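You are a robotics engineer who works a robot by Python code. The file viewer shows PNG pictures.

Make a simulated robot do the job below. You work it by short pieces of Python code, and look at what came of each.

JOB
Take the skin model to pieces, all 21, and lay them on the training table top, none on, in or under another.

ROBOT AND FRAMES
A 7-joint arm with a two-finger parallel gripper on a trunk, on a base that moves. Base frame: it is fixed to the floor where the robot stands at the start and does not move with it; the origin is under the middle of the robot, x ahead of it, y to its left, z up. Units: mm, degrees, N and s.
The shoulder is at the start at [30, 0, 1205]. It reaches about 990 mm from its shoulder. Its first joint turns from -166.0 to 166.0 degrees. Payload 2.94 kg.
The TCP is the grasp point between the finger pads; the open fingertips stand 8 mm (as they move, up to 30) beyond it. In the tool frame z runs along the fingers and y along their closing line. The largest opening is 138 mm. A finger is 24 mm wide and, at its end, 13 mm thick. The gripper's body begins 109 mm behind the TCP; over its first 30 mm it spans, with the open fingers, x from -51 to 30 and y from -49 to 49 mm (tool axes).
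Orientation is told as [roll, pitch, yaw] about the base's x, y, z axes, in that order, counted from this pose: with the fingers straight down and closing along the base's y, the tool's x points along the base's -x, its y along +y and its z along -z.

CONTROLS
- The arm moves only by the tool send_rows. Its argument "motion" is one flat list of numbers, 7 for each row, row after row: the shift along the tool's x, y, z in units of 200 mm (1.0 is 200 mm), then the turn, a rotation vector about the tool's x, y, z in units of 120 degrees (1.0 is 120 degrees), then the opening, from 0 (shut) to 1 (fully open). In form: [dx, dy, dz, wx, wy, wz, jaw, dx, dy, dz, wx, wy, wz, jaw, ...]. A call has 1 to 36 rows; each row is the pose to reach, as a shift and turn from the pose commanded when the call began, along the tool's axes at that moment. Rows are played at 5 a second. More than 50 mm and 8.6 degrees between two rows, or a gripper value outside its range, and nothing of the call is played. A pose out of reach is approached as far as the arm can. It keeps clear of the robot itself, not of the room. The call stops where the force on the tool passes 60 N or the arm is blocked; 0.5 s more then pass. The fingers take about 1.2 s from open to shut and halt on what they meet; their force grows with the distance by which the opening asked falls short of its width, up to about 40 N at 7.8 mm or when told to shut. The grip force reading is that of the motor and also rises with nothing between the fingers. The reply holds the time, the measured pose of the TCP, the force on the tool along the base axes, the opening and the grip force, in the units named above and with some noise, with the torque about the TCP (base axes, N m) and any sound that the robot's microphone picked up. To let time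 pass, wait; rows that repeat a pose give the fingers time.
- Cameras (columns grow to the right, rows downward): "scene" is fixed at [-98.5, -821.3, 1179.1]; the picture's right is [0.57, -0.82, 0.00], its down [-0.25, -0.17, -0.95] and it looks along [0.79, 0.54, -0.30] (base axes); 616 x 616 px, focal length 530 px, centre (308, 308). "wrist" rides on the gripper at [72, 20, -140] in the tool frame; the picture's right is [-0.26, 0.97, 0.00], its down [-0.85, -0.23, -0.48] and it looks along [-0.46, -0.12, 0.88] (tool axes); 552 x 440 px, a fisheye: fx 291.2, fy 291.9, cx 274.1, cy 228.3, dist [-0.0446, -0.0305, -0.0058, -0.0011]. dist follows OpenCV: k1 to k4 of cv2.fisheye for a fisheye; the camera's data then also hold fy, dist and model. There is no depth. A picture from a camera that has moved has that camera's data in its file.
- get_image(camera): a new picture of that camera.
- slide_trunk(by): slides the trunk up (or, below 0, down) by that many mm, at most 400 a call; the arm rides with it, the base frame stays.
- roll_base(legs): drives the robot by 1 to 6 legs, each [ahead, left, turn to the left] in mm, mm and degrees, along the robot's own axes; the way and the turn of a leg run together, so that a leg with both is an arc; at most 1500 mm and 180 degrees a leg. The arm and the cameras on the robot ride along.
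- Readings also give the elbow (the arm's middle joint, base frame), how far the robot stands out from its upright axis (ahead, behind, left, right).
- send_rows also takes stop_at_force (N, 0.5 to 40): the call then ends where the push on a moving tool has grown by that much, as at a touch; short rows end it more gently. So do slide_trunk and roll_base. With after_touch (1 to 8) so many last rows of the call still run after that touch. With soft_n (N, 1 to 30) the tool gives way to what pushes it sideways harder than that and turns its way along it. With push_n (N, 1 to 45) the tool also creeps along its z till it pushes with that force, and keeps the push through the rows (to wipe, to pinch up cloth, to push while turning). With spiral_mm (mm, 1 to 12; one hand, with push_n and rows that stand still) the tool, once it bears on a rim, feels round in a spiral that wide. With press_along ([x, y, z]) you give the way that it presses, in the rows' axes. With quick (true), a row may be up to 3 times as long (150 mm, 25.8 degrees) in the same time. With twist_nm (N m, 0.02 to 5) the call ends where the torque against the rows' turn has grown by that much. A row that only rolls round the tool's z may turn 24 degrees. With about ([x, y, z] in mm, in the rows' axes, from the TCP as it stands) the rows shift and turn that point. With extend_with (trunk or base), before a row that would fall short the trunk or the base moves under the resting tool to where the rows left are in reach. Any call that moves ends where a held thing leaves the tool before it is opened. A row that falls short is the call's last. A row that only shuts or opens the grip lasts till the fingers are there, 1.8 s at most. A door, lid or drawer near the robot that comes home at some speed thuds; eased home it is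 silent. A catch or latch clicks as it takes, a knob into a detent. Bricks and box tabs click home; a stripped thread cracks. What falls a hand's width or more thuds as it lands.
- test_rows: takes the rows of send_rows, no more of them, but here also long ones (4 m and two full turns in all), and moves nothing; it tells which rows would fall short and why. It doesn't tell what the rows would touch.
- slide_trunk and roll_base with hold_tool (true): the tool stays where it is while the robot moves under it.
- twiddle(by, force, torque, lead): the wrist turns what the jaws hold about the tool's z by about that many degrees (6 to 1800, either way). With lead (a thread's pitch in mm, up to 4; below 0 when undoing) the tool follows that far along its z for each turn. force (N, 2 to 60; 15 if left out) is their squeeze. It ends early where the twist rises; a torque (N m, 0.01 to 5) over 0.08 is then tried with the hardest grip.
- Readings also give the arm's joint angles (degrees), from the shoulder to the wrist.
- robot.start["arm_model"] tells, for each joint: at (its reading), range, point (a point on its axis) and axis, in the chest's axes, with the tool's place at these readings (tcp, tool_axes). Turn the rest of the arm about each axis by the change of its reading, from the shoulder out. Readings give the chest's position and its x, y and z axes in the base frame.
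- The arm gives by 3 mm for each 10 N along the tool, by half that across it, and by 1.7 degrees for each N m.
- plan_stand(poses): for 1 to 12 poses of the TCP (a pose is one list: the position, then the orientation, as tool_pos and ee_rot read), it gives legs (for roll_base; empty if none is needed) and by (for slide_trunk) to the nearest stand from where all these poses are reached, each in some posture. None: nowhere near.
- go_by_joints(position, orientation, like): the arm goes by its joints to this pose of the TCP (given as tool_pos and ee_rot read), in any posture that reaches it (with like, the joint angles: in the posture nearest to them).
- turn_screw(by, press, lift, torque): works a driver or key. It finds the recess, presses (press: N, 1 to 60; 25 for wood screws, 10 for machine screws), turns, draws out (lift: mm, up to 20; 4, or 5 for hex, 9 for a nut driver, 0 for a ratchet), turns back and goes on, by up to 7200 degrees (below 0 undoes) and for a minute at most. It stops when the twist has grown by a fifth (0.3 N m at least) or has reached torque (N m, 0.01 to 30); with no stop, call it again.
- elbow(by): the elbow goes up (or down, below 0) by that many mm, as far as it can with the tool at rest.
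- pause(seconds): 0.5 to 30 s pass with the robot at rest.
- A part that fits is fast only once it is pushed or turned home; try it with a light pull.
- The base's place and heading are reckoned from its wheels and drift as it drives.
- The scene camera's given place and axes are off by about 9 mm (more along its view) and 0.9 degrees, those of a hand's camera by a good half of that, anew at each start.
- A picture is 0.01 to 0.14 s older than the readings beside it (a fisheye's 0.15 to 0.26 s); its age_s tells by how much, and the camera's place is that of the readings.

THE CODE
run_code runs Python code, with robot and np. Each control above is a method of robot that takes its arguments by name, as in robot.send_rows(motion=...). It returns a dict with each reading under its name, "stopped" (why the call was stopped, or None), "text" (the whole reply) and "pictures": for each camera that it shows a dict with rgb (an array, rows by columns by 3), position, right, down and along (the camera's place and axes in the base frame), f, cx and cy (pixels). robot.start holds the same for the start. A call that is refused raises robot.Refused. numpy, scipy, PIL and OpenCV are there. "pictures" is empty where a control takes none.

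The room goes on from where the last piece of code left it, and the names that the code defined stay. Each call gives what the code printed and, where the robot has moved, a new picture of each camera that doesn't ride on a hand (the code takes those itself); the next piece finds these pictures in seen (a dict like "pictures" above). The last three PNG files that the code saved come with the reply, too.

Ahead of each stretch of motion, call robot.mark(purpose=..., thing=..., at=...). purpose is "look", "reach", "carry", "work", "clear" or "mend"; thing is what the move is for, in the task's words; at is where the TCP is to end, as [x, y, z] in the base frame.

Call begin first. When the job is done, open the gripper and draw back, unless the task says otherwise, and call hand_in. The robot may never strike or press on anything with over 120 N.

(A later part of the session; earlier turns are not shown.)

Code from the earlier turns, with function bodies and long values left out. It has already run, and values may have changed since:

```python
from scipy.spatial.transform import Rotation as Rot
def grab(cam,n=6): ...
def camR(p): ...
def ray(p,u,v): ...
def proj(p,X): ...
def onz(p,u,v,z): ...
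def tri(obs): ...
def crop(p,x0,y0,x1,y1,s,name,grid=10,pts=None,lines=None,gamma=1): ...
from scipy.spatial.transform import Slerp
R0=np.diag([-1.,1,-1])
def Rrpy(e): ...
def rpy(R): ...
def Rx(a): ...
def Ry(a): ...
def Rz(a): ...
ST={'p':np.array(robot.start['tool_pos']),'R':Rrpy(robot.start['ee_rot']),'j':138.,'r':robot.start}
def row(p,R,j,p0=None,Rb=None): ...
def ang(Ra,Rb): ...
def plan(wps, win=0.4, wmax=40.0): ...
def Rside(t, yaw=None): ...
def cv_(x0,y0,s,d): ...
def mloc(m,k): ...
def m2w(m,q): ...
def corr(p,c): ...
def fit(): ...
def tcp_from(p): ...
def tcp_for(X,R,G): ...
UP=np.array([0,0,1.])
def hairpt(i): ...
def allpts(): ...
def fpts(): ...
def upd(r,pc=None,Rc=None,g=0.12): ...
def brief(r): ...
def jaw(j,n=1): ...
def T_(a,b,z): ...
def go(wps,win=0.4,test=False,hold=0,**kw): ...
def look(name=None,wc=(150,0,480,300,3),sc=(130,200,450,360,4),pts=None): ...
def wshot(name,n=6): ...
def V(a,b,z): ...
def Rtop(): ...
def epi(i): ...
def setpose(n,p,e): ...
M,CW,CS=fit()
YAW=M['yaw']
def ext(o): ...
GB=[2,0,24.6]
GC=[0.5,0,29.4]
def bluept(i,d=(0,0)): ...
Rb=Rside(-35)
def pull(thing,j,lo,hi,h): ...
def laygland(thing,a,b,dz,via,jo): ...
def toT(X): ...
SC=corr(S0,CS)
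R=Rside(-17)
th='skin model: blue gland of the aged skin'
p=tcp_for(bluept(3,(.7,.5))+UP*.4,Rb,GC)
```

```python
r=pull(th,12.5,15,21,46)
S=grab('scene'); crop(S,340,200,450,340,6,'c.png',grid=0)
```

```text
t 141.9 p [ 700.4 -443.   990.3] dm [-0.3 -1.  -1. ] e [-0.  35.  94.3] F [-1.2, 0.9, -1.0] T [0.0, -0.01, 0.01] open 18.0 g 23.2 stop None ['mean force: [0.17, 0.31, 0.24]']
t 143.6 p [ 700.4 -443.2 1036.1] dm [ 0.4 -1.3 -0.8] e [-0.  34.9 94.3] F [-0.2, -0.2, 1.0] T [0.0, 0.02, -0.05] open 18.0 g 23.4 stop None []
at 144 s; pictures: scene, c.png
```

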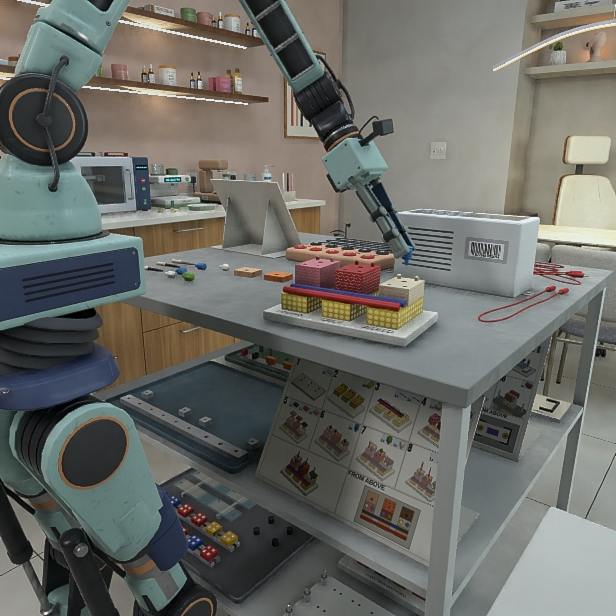

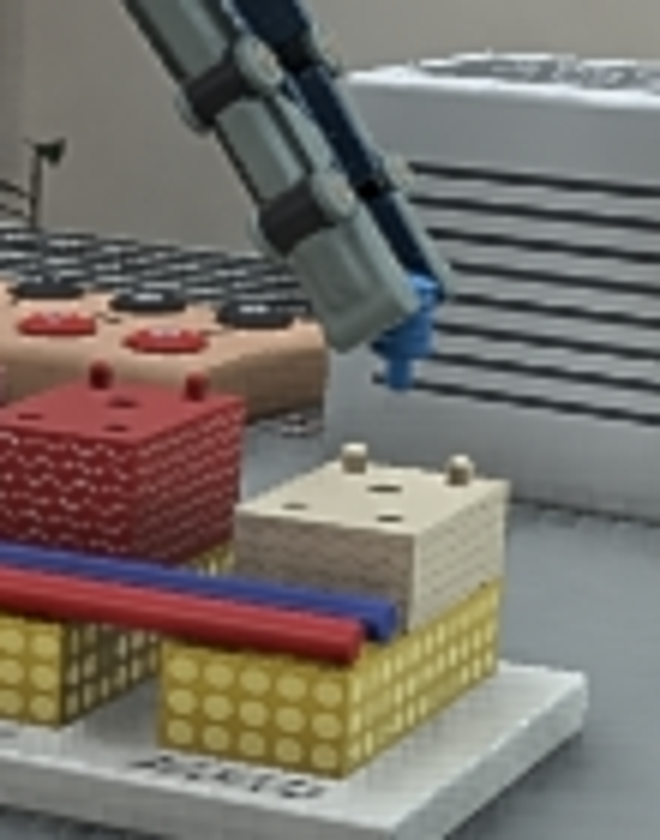

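```python
laygland(th,230,466,2.6,(ST['p']+V(15,245,6),Rside(-5),None,220),26)
th='skin model: dermis of the young skin'
def der(i): return m2w(M,[(M['ad']+M['a1'])/2+.4,(2-i)*M['P']+.4,(M['zd3']-19 if i==3 else M['zd']-24)+28])
p=der(1)
robot.mark(purpose='reach',thing=th,at=p.tolist())
go([(ST['p']+UP*42,None,34,75),(p+V(10,60,56),Rz(12)@Rx(6)@Rtop(),68,230),(p+UP*42,Rtop(),None,160),(p,None,None,70)])
look(wc=(110,20,460,320,3));
```

```text
t 147.5 p [805.3  98.  909.6] dm [-0.8  1.5  0.5] e [ -0.  -50.   94.3] F [-0.3, 0.1, -0.5] T [0.02, -0.01, 0.0] open 18.0 g 23.2 stop None []
t 148.3 p [805.2  98.1 909.7] dm [-0.8  1.2  0.3] e [ -0.  -50.   94.4] F [0.5, 0.6, -0.5] T [0.01, -0.02, 0.01] open 25.9 g 0.0 stop None ['mean force: [0.04, -0.35, -0.16]']
t 154.1 p [ 711.1 -278.2  977.9] dm [ 0.3 -1.  -2.1] e [-0.   0.   4.3] F [0.2, 0.5, -0.2] T [-0.02, 0.01, -0.03] open 68.3 g 0.1 stop None []
q [20.0, 29.3, 0.4, 112.5, -0.6, 38.3, -23.1] elbow [480.2, -197.9, 1502.1]
at 154 s; pictures: scene, c.png, a.png, b.png
```

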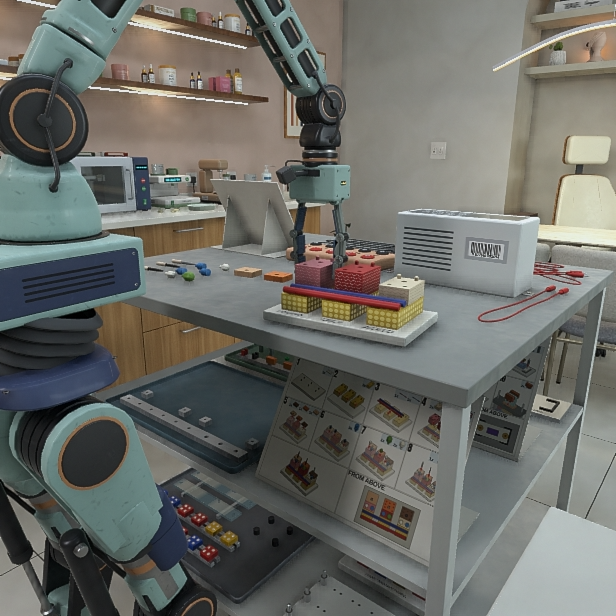

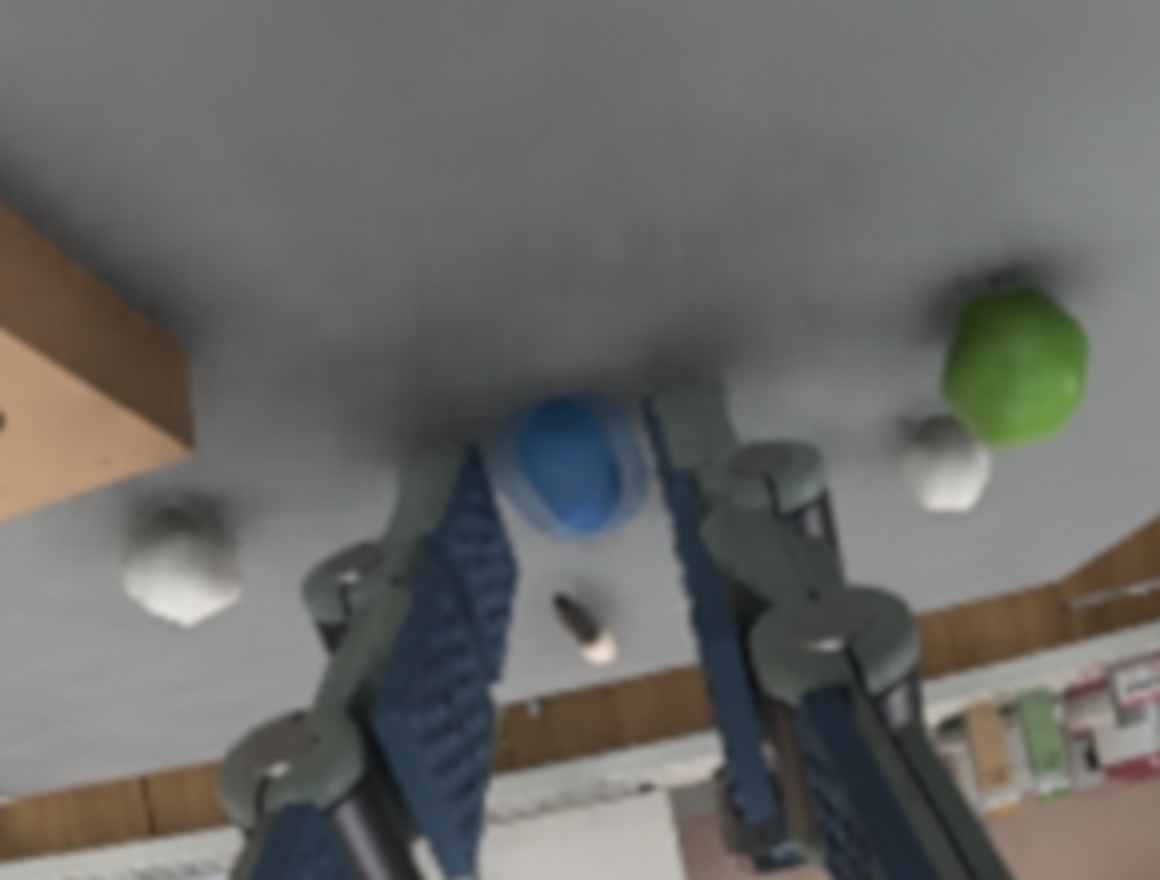

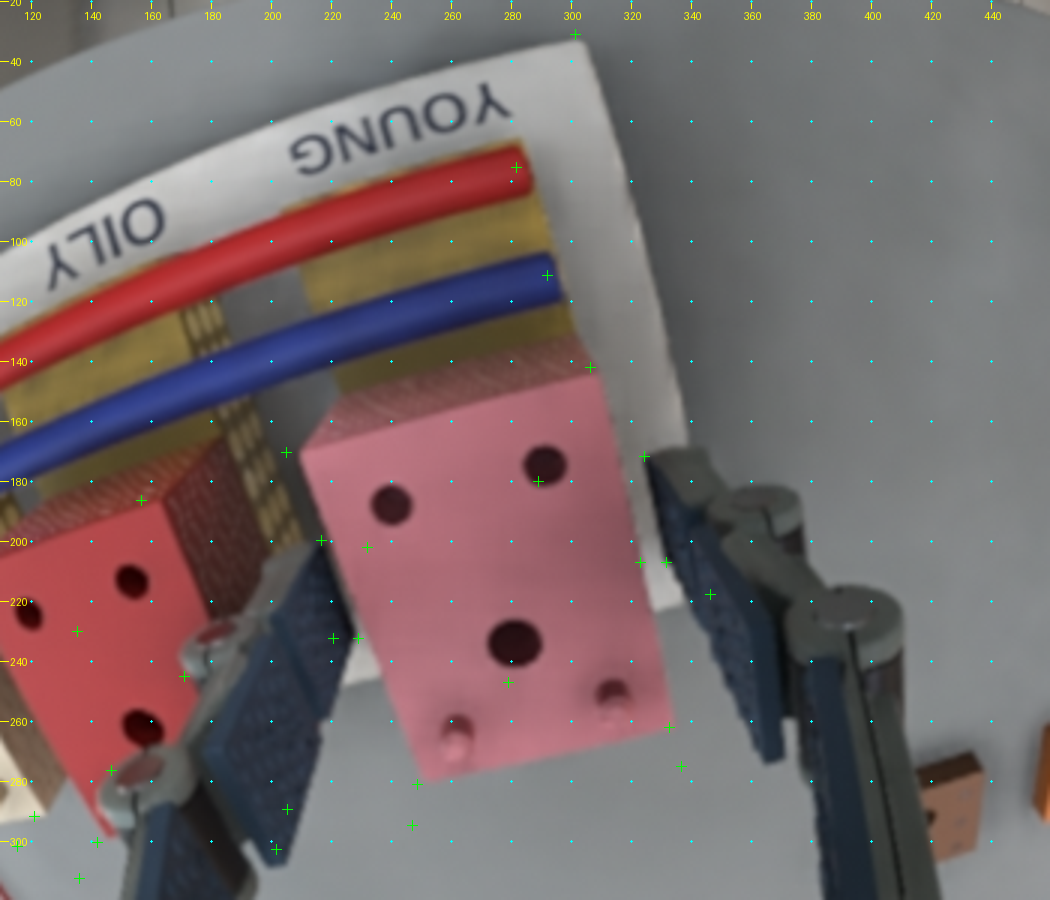

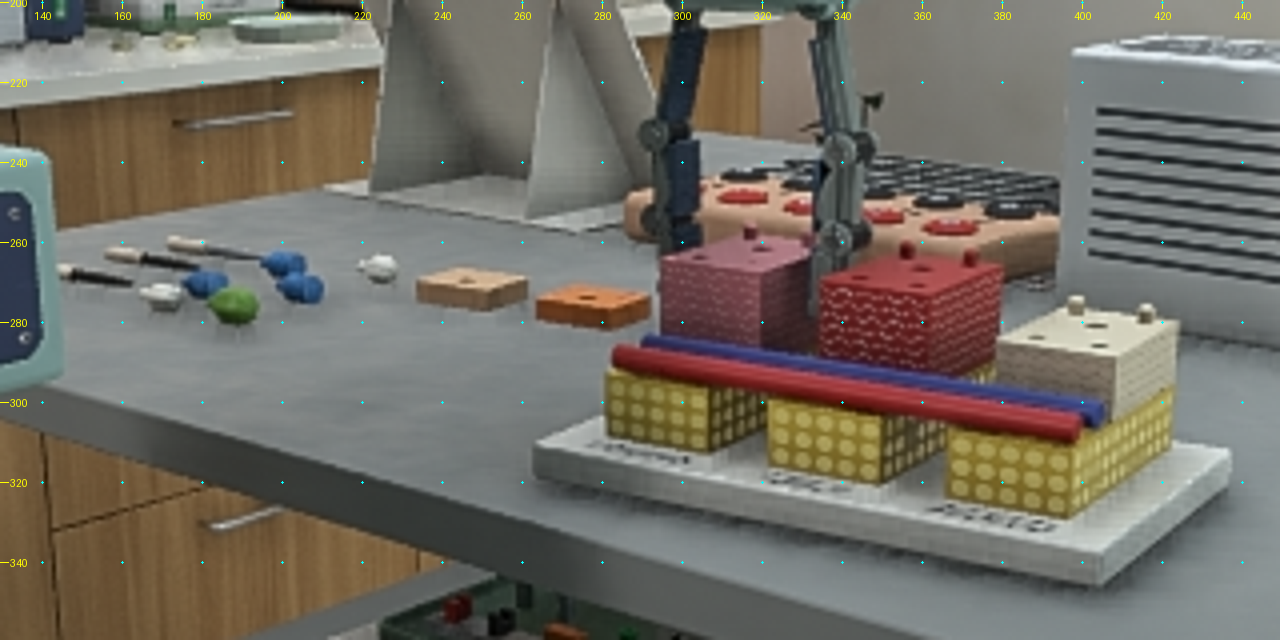

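```python
r=go([(ST['p']+V(0,1.0,0),None,48.5,30)],win=0.2,hold=2); assert 51<r['opening']<56
zg=ST['p'][2]
robot.mark(purpose='work',thing=th,at=(ST['p']+UP*26).tolist())
r=go([(ST['p']+UP*26,None,None,25)],stop_at_force=18)
look(wc=(110,20,460,320,3),sc=(250,200,450,350,6));
```

```text
t 155.5 p [ 711.1 -277.3  977.7] dm [ 0.4 -0.6 -1.1] e [-0.   0.   4.3] F [0.8, -0.2, 0.3] T [-0.06, 0.01, 0.0] open 53.4 g 23.4 stop None ['mean force: [-0.22, 0.06, 0.12]']
t 157.6 p [ 711.  -277.4 1003.7] dm [-0.4 -1.1 -0.3] e [-0.   0.1  4.3] F [0.2, -0.3, -1.4] T [0.01, 0.0, 0.04] open 53.4 g 23.6 stop None []
q [19.9, 26.1, 0.4, 112.0, -0.6, 42.0, -23.0] elbow [467.2, -193.7, 1513.6]
at 158 s; pictures: scene, a.png, b.png
```

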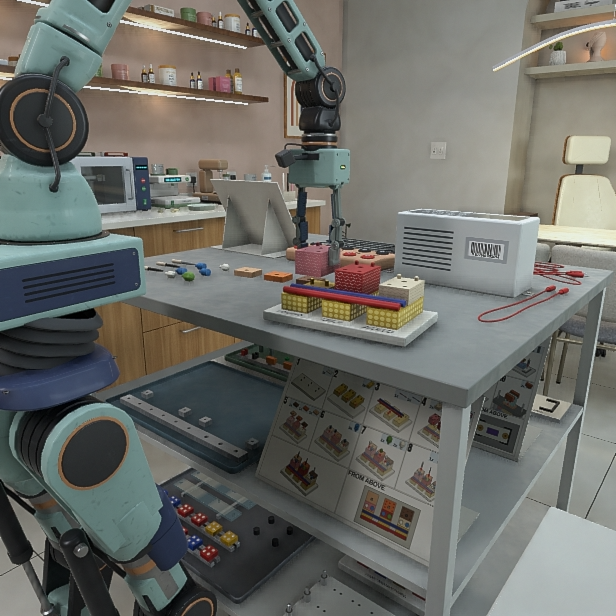

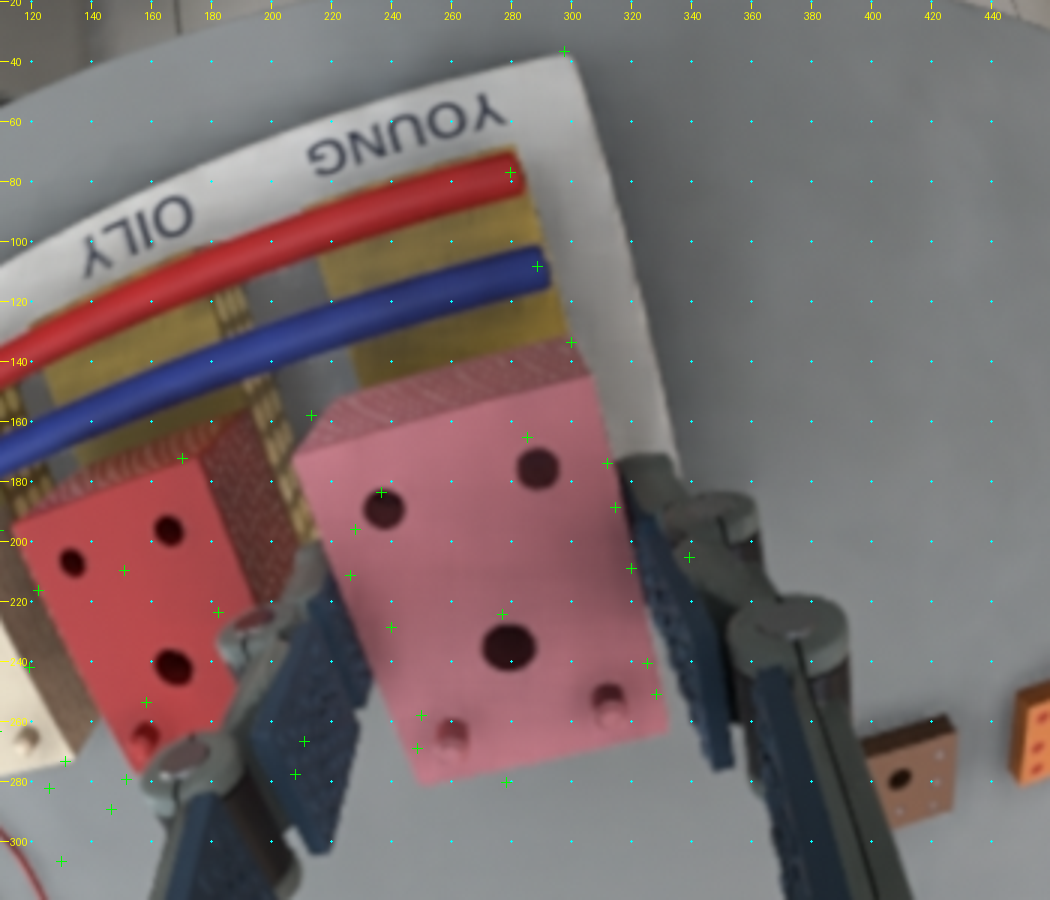

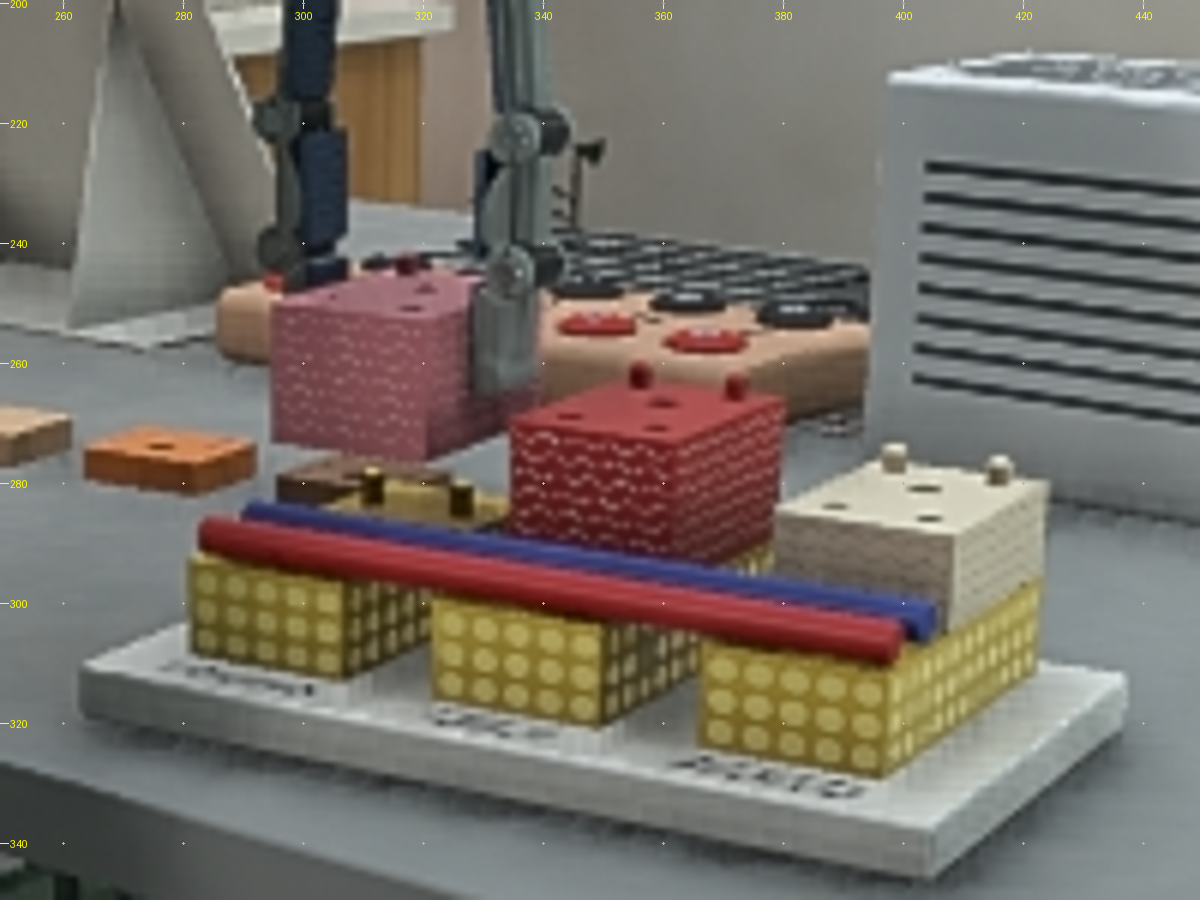

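```python
pp=T_(190,380,zg-(930.5-880.4))
robot.mark(purpose='carry',thing=th,at=pp.tolist())
go([(ST['p']+V(15,75,4),None,None,180),(pp+UP*35,None,None,230),(pp+UP*3.5,None,None,70)])
r=go([(pp-UP*6,None,None,6)],win=0.2,stop_at_force=2.5)
DD=zg-ST['p'][2]; print(DD)
```

```text
t 160.5 p [771.   23.6 930.9] dm [-1.  -1.4 -1.3] e [0.  0.1 4.3] F [-0.1, -0.9, -0.8] T [0.0, -0.02, -0.01] open 53.4 g 24.0 stop None []
t 162.1 p [771.1  23.6 926.9] dm [-0.6  0.3  0. ] e [0.  0.1 4.3] F [0.1, 0.0, -2.8] T [-0.02, 0.03, -0.01] open 53.4 g 23.1 stop stopped in row 6: the force on the tool changed by as much as was asked; the commanded pose now lies on the row's line, as far along as the tool got ["stopped in row 6: the force on the tool changed by as much as was asked; the commanded pose now lies on the row's line, as far along as the tool got"]
50.81105956911733
at 162 s; pictures: scene
```

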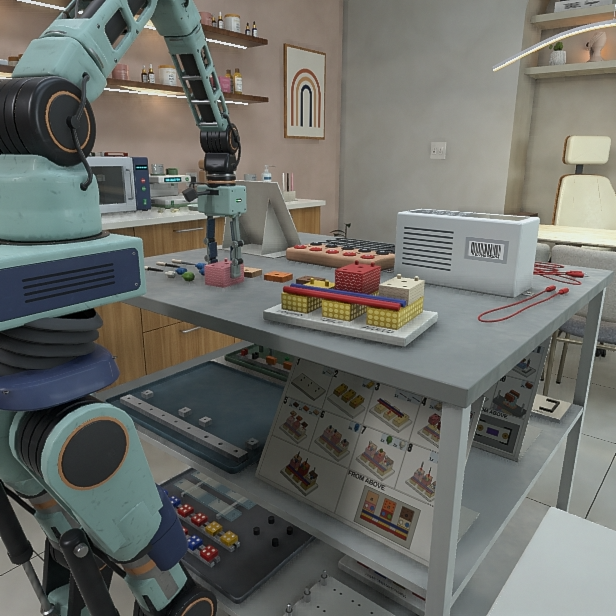

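```python
robot.mark(purpose='clear',thing=th,at=(ST['p']+UP*48).tolist())
jaw(68)
th='skin model: dermis of the oily skin'
p=der(2)+V(0,.6,0)
robot.mark(purpose='reach',thing=th,at=p.tolist())
go([(ST['p']+UP*48,None,None,90),(p+V(15,75,50),None,None,230),(p+UP*46,Rtop(),None,200),(p,None,None,70)])
zg=ST['p'][2]
pull(th,48.5,51,56,28)
look(wc=(110,20,460,320,3));
```

```text
t 162.7 p [771.   23.7 926.9] dm [-0.4  0.3  0.1] e [0.1 0.  4.2] F [-0.4, -0.7, -0.3] T [0.03, 0.0, 0.02] open 68.5 g 0.1 stop None ['mean force: [0.16, 0.14, -0.81]']
t 166.4 p [ 717.5 -360.9  978.3] dm [ 1.2 -1.1  0.8] e [-0.   0.   4.3] F [-0.1, -0.7, 0.2] T [0.01, -0.01, -0.01] open 68.5 g 0.1 stop None []
t 167.5 p [ 717.7 -361.1  978.4] dm [ 1.  -1.   0.8] e [-0.   0.   4.3] F [0.0, -0.6, 1.3] T [0.01, -0.02, 0.06] open 54.1 g 23.6 stop None ['mean force: [0.06, -0.09, -0.51]']
t 169.1 p [ 717.8 -361.  1006.6] dm [0.4 0.2 1. ] e [-0.   0.   4.3] F [-0.1, 1.1, -1.7] T [-0.04, 0.01, -0.01] open 54.1 g 23.5 stop None []
q [27.6, 30.5, -1.1, 103.6, 0.6, 46.0, -33.0] elbow [475.2, -230.2, 1499.2]
at 169 s; pictures: scene, a.png, b.png
```

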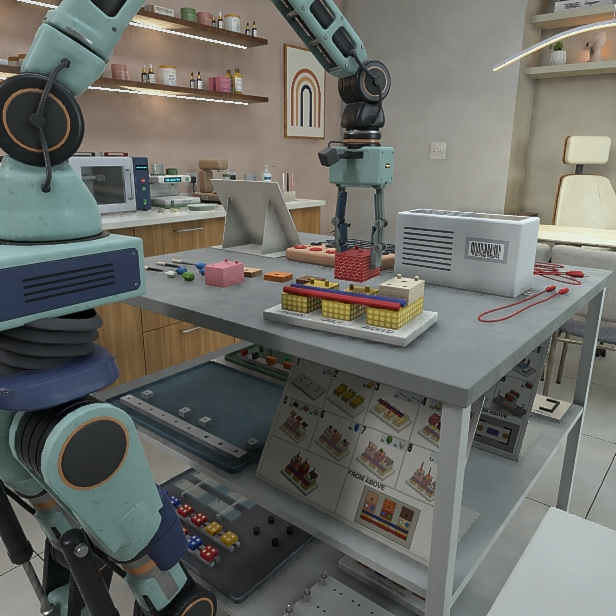

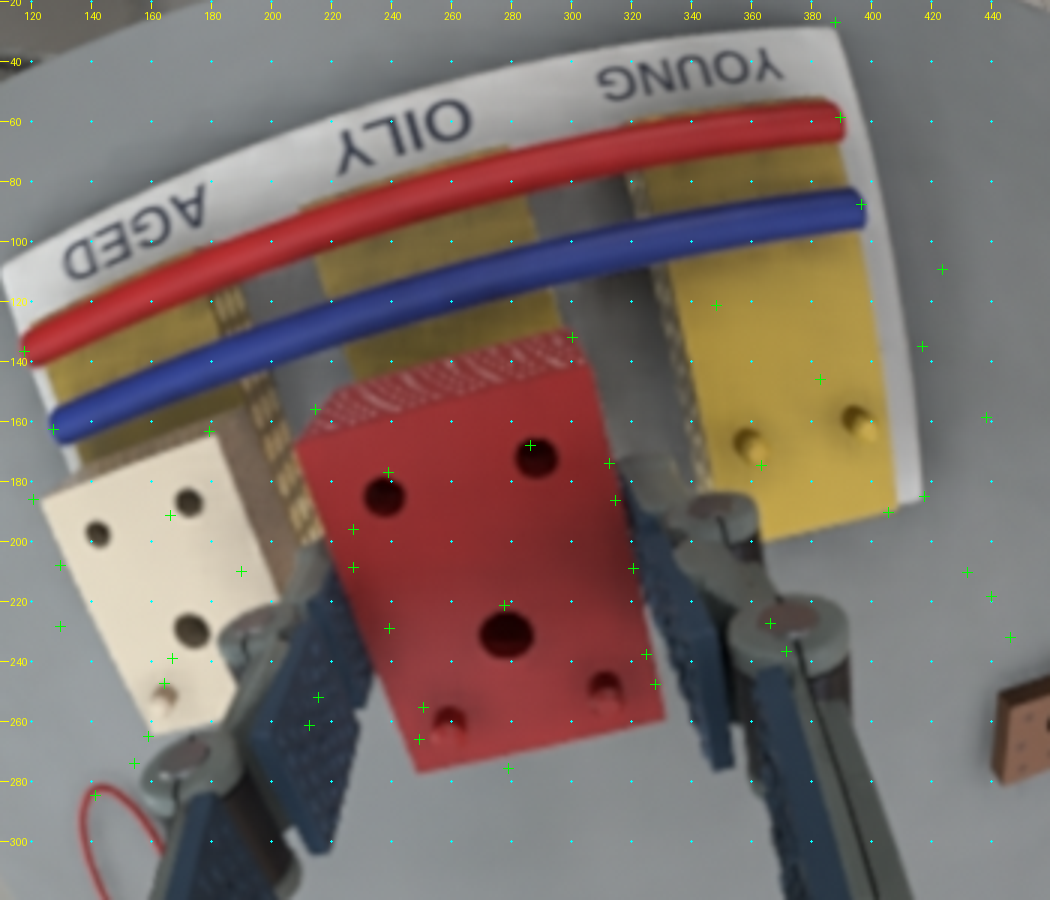

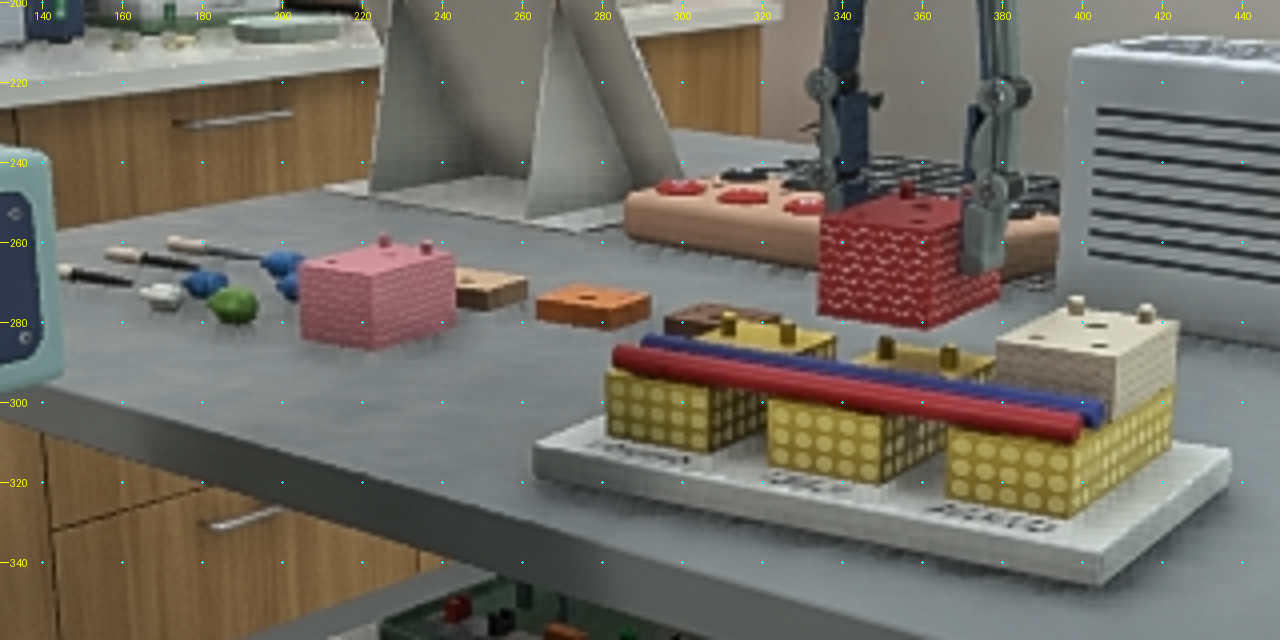

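```python
pp=T_(190,290,zg-DD+.5)
robot.mark(purpose='carry',thing=th,at=pp.tolist())
go([(ST['p']+V(45,160,2),None,None,220),(pp+UP*38,None,None,200),(pp+UP*6,None,None,80),(pp,None,None,18)])
robot.mark(purpose='clear',thing=th,at=(ST['p']+UP*48).tolist())
jaw(68)
th='skin model: dermis of the aged skin'
p=der(3)+V(-.4,.4,0)
robot.mark(purpose='reach',thing=th,at=p.tolist())
go([(ST['p']+UP*50,None,None,90),(p+V(18,80,48),None,None,230),(p+UP*43,Rtop(),None,200),(p,None,None,70)])
zg=ST['p'][2]
pull(th,48.5,51,56,28)
look(wc=(110,20,460,320,3));
```

```text
t 171.8 p [778.  -65.8 928. ] dm [-1.1  1.4  0.3] e [-0.   0.   4.3] F [-0.5, -0.2, 0.6] T [-0.04, 0.09, 0.01] open 54.1 g 23.7 stop None []
t 172.4 p [778.  -65.7 928. ] dm [-0.5  0.4 -0. ] e [-0.   0.1  4.3] F [-0.5, -0.2, 0.3] T [-0.02, 0.03, 0.01] open 68.2 g 0.0 stop None ['mean force: [-0.18, 0.03, 0.24]']
t 176.1 p [ 723.3 -444.1  967. ] dm [ 0.6 -0.  -0.1] e [-0.   0.   4.3] F [0.3, -0.1, -0.3] T [-0.02, 0.02, 0.0] open 68.2 g 0.1 stop None []
t 177.0 p [ 723.3 -444.1  967. ] dm [ 0.4 -0.2 -1.3] e [-0.   0.   4.3] F [-1.6, -1.9, 0.5] T [-0.05, 0.05, -0.03] open 53.9 g 23.7 stop None ['mean force: [-0.2, -0.9, 0.3]']
t 178.5 p [ 723.4 -444.3  995. ] dm [ 0.9 -1.1 -0.3] e [-0.   0.   4.3] F [-0.6, 0.1, -1.1] T [-0.01, 0.0, -0.02] open 53.9 g 23.9 stop None []
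q [35.1, 38.0, -1.3, 92.3, 0.8, 49.6, -40.6] elbow [491.9, -272.2, 1467.6]
at 179 s; pictures: scene, a.png, b.png
```

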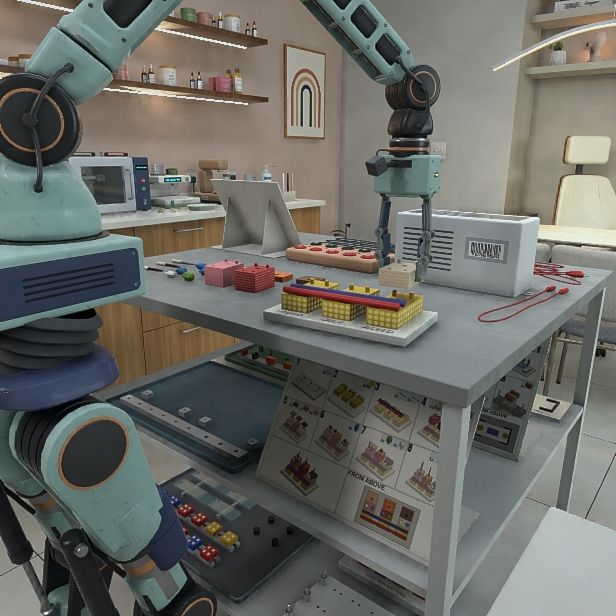

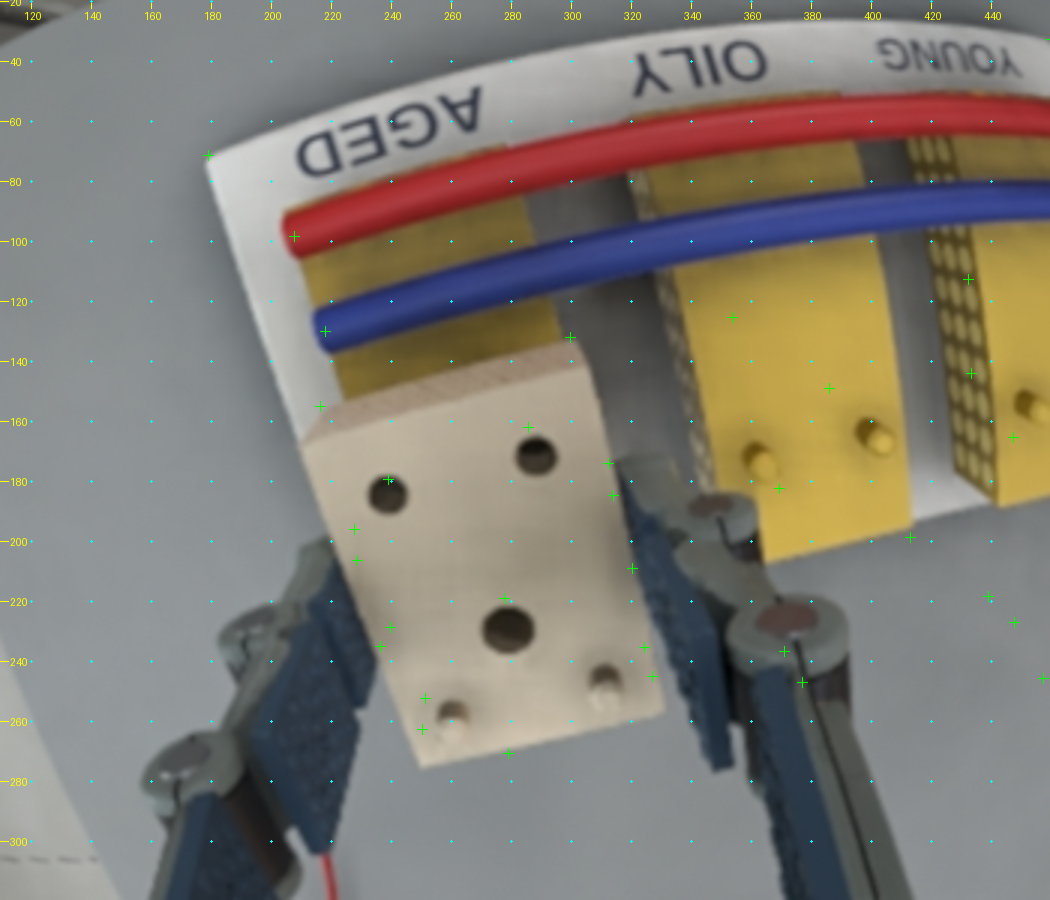

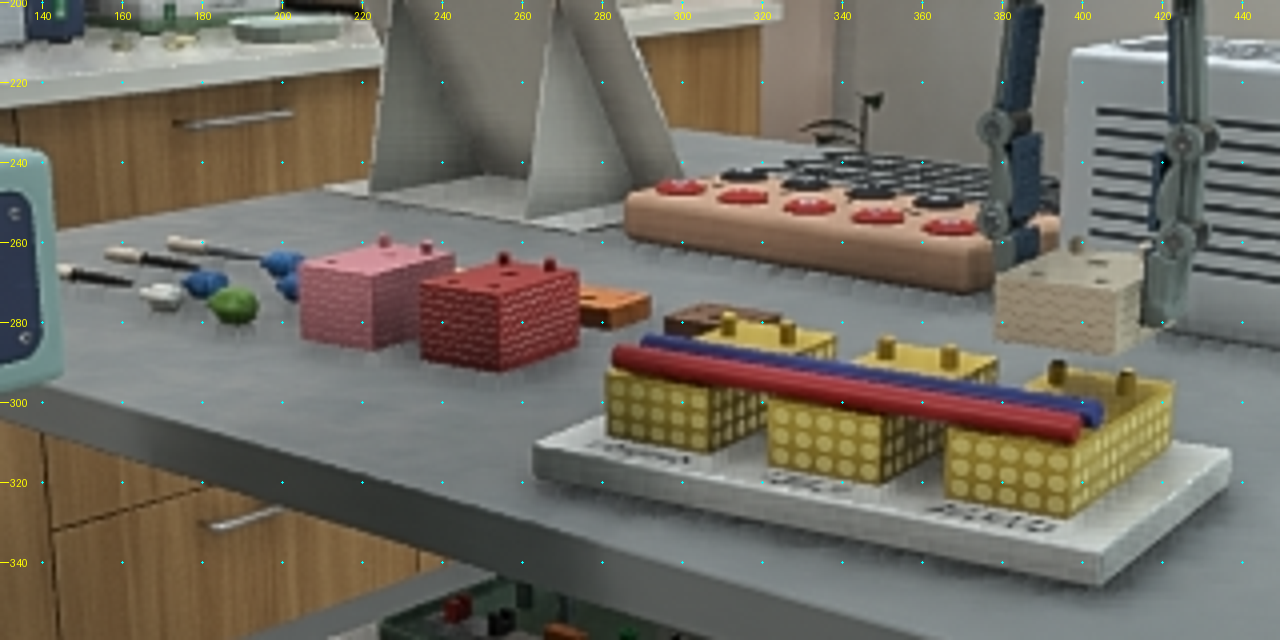

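```python
print(toT(onz(SC,479,319,882)),toT(onz(SC,545,289,882)),toT(onz(SC,515,298,881)),toT(onz(SC,395,281,881)))
pp=T_(190,202,zg-DD+.5)
robot.mark(purpose='carry',thing=th,at=pp.tolist())
go([(ST['p']+V(72,240,2),None,None,220),(pp+UP*50,None,None,170),(pp+UP*6,None,None,80),(pp,None,None,18)])
robot.mark(purpose='clear',thing=th,at=(ST['p']+UP*48).tolist())
jaw(68)
def Rves(t): return Rz(YAW)@Ry(-t)@Rz(90)@R0   # fingers lean toward +a by t
Rv=Rves(-33); print(Rv[:,2])
GV=[0,0,29.4-4.8]
th='skin model: blue blood vessel'
p=tcp_for(m2w(M,[M['av2']+.3,M['P']/2+.7,937.2]),Rv,GV)
robot.mark(purpose='reach',thing=th,at=p.tolist())
go([(ST['p']+UP*55,None,None,90),(p-Rv[:,2]*48+V(30,50,0),Slerp([0,1],Rot.from_matrix([ST['R'],Rv]))(.6).as_matrix(),30,200),(p-Rv[:,2]*24,Rv,20,120)])
W,S=look('Wv',wc=(150,40,430,320,4),sc=(250,200,450,350,6),pts=[m2w(M,[a,b,937.2]) for a in (M['av1'],M['av2']) for b in (-108.6,-42,0,42,108.6)]+[m2w(M,[a,b,931.2]) for a in (M['af'],80,M['a1']) for b in (26.75,56.75)])
```

```text
[ 210.  -195.2  882. ] [ 517.4 -265.2  882. ] [ 403.9 -222.3  881. ] [414.8  48.5 881. ]
t 181.6 p [ 785.1 -153.6  916.8] dm [-0.1  0.9  0.3] e [0.  0.  4.3] F [-0.1, 0.3, -1.1] T [-0.04, -0.02, -0.01] open 53.9 g 22.8 stop None []
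t 182.1 p [ 785.1 -153.5  916.8] dm [0.1 0.6 0.1] e [ 0.  -0.   4.3] F [1.0, -0.2, 0.2] T [0.0, -0.02, 0.03] open 68.4 g 0.0 stop None ['mean force: [-0.25, -0.44, 0.23]']
[-0.5 -0.  -0.8]
t 185.9 p [ 690.3 -321.   977.8] dm [-1.6  0.9 -1.1] e [33.  -0.  94.3] F [0.1, -0.5, -0.2] T [0.02, 0.0, -0.03] open 20.8 g 0.1 stop None []
q [28.5, 50.4, 15.5, 82.6, -22.3, 81.7, -99.3] elbow [555.5, -260.8, 1410.1]
at 186 s; pictures: scene, a.png, b.png
```

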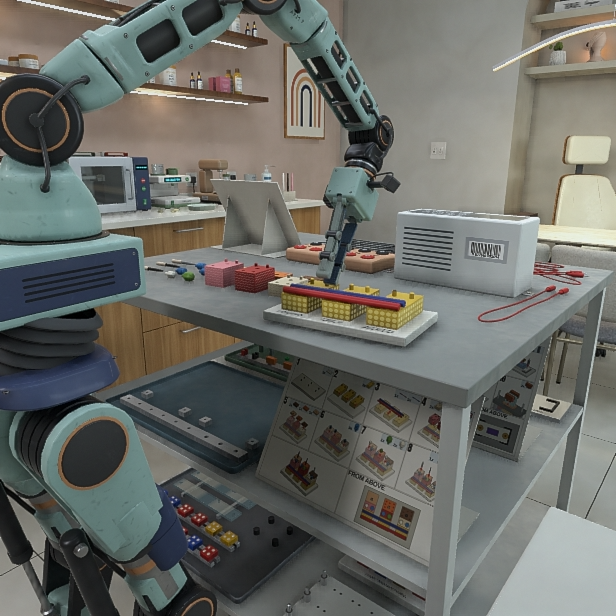

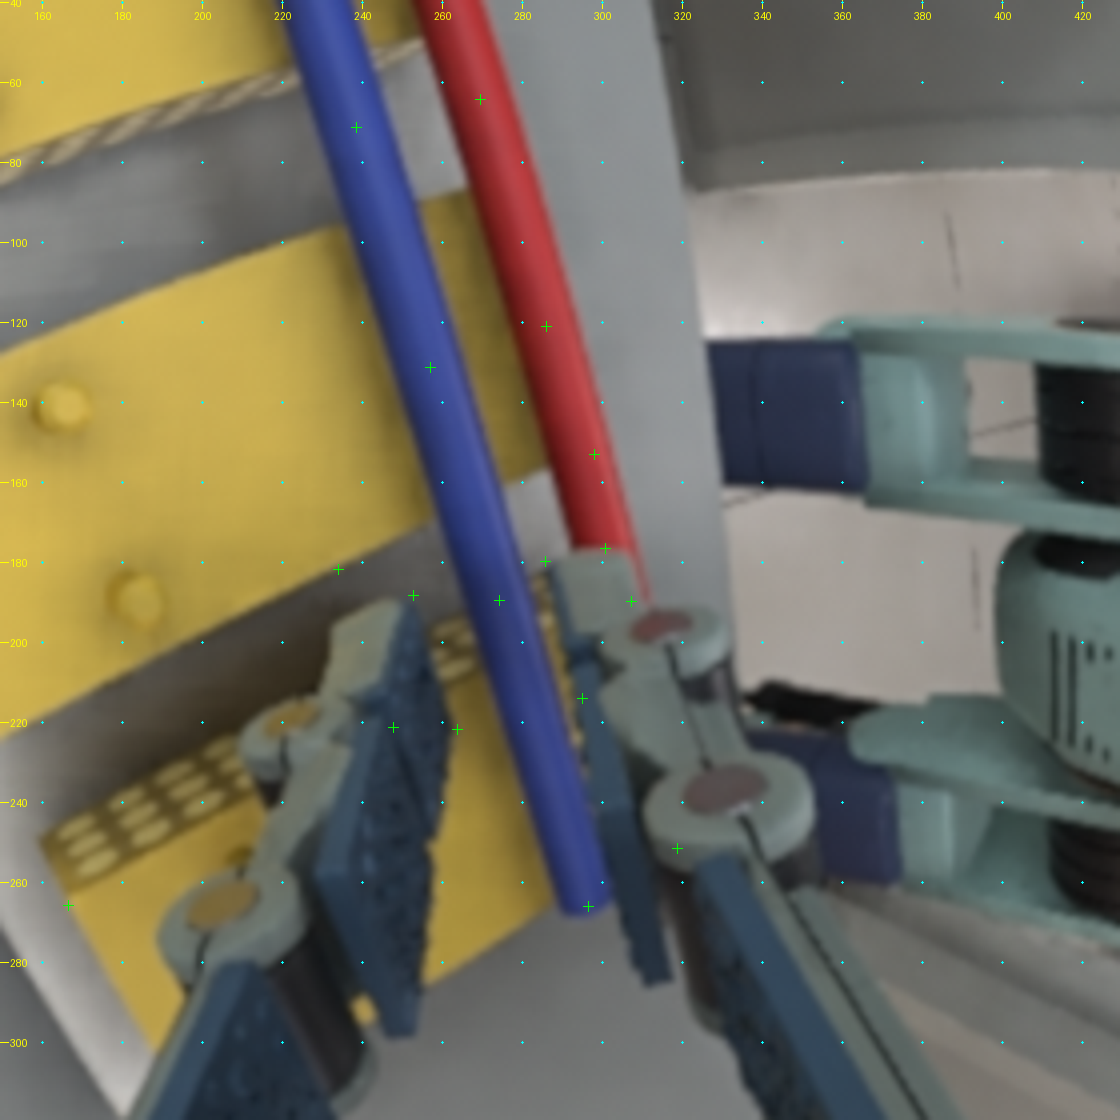

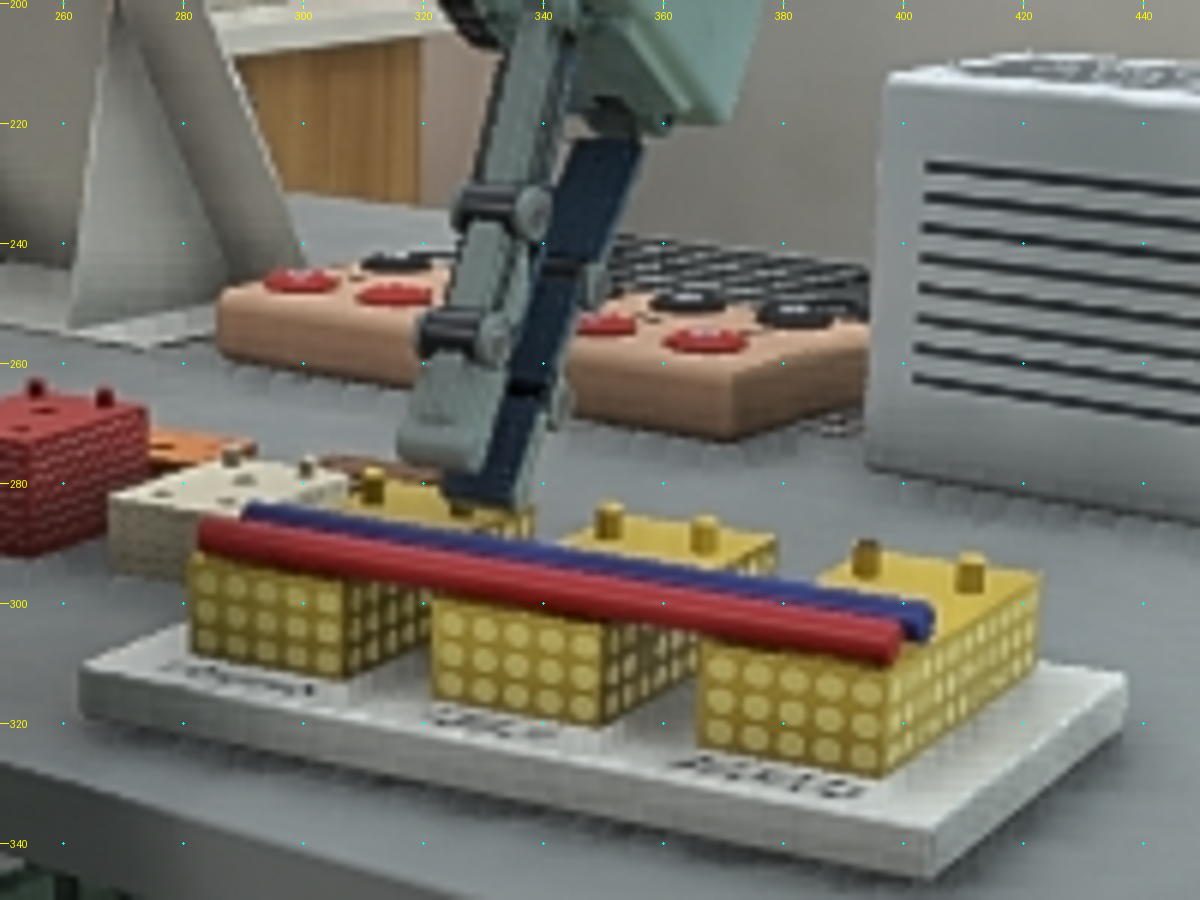

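```python
p=p-Rv[:,1]*.7+V(0,-.4,0)
r=go([(p,Rv,None,25)],stop_at_force=4)
W,S=look('Wv2',wc=(150,40,430,320,4),sc=(270,230,390,330,10),pts=[m2w(M,[a,b,937.2]) for a in (M['av1'],M['av2']) for b in (-108.6,-42,0,42,108.6)])
```

```text
t 187.5 p [ 677.9 -322.4  957.6] dm [-1.7  0.6  1.1] e [33.  -0.  94.3] F [0.2, 0.0, 0.6] T [0.01, 0.01, -0.03] open 20.8 g 0.0 stop None []
q [29.0, 50.9, 15.1, 85.4, -22.8, 78.5, -98.6] elbow [553.5, -265.4, 1407.6]
at 188 s; pictures: scene, a.png, b.png
```

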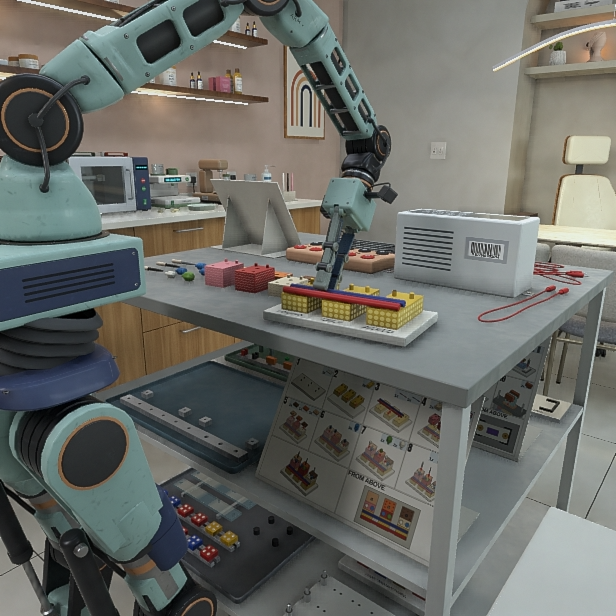

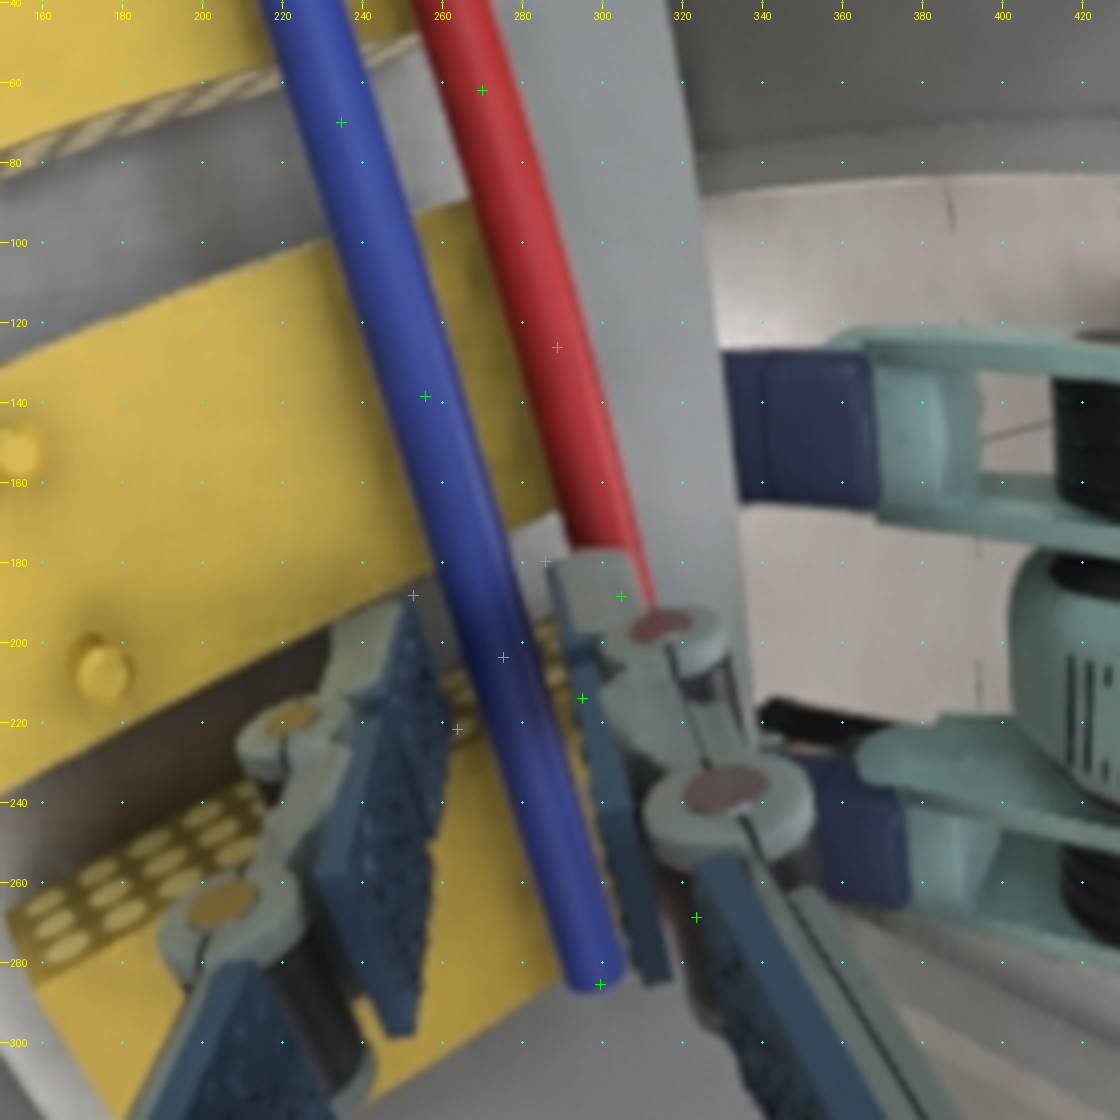

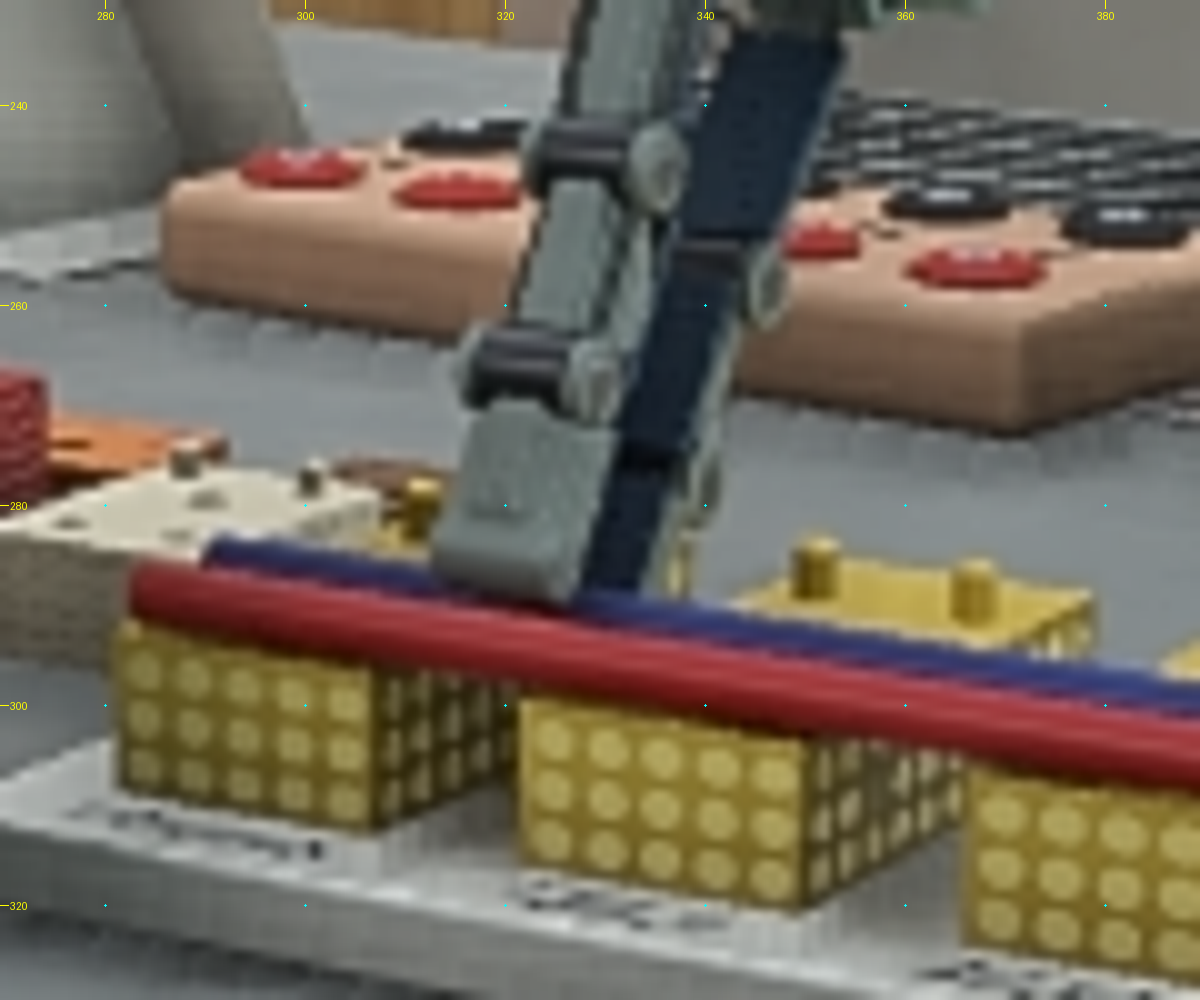

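```python
r=jaw(5); assert 8<r['opening']<14
pv=ST['p'].copy()
robot.mark(purpose='work',thing=th,at=(ST['p']+UP*34).tolist())
r=go([(ST['p']+UP*34,None,None,25)],stop_at_force=15)
W,S=look('Wv3',wc=(150,0,430,320,3),sc=(250,200,450,350,6),pts=[])
```

```text
t 188.8 p [ 677.7 -322.3  957.7] dm [-1.6  0.5  0.9] e [33.  -0.  94.3] F [0.4, 0.3, 0.4] T [0.0, -0.01, -0.02] open 11.5 g 23.9 stop None ['mean force: [-0.19, -0.05, -0.17]']
t 190.9 p [ 677.7 -322.3  991.7] dm [ 0.3 -0.1 -0.4] e [33.  -0.  94.3] F [0.0, -0.3, -0.3] T [0.02, 0.01, -0.04] open 11.5 g 23.4 stop None []
q [29.4, 47.5, 15.6, 85.3, -22.0, 81.7, -99.7] elbow [543.4, -262.7, 1422.2]
at 191 s; pictures: scene, a.png, b.png
```

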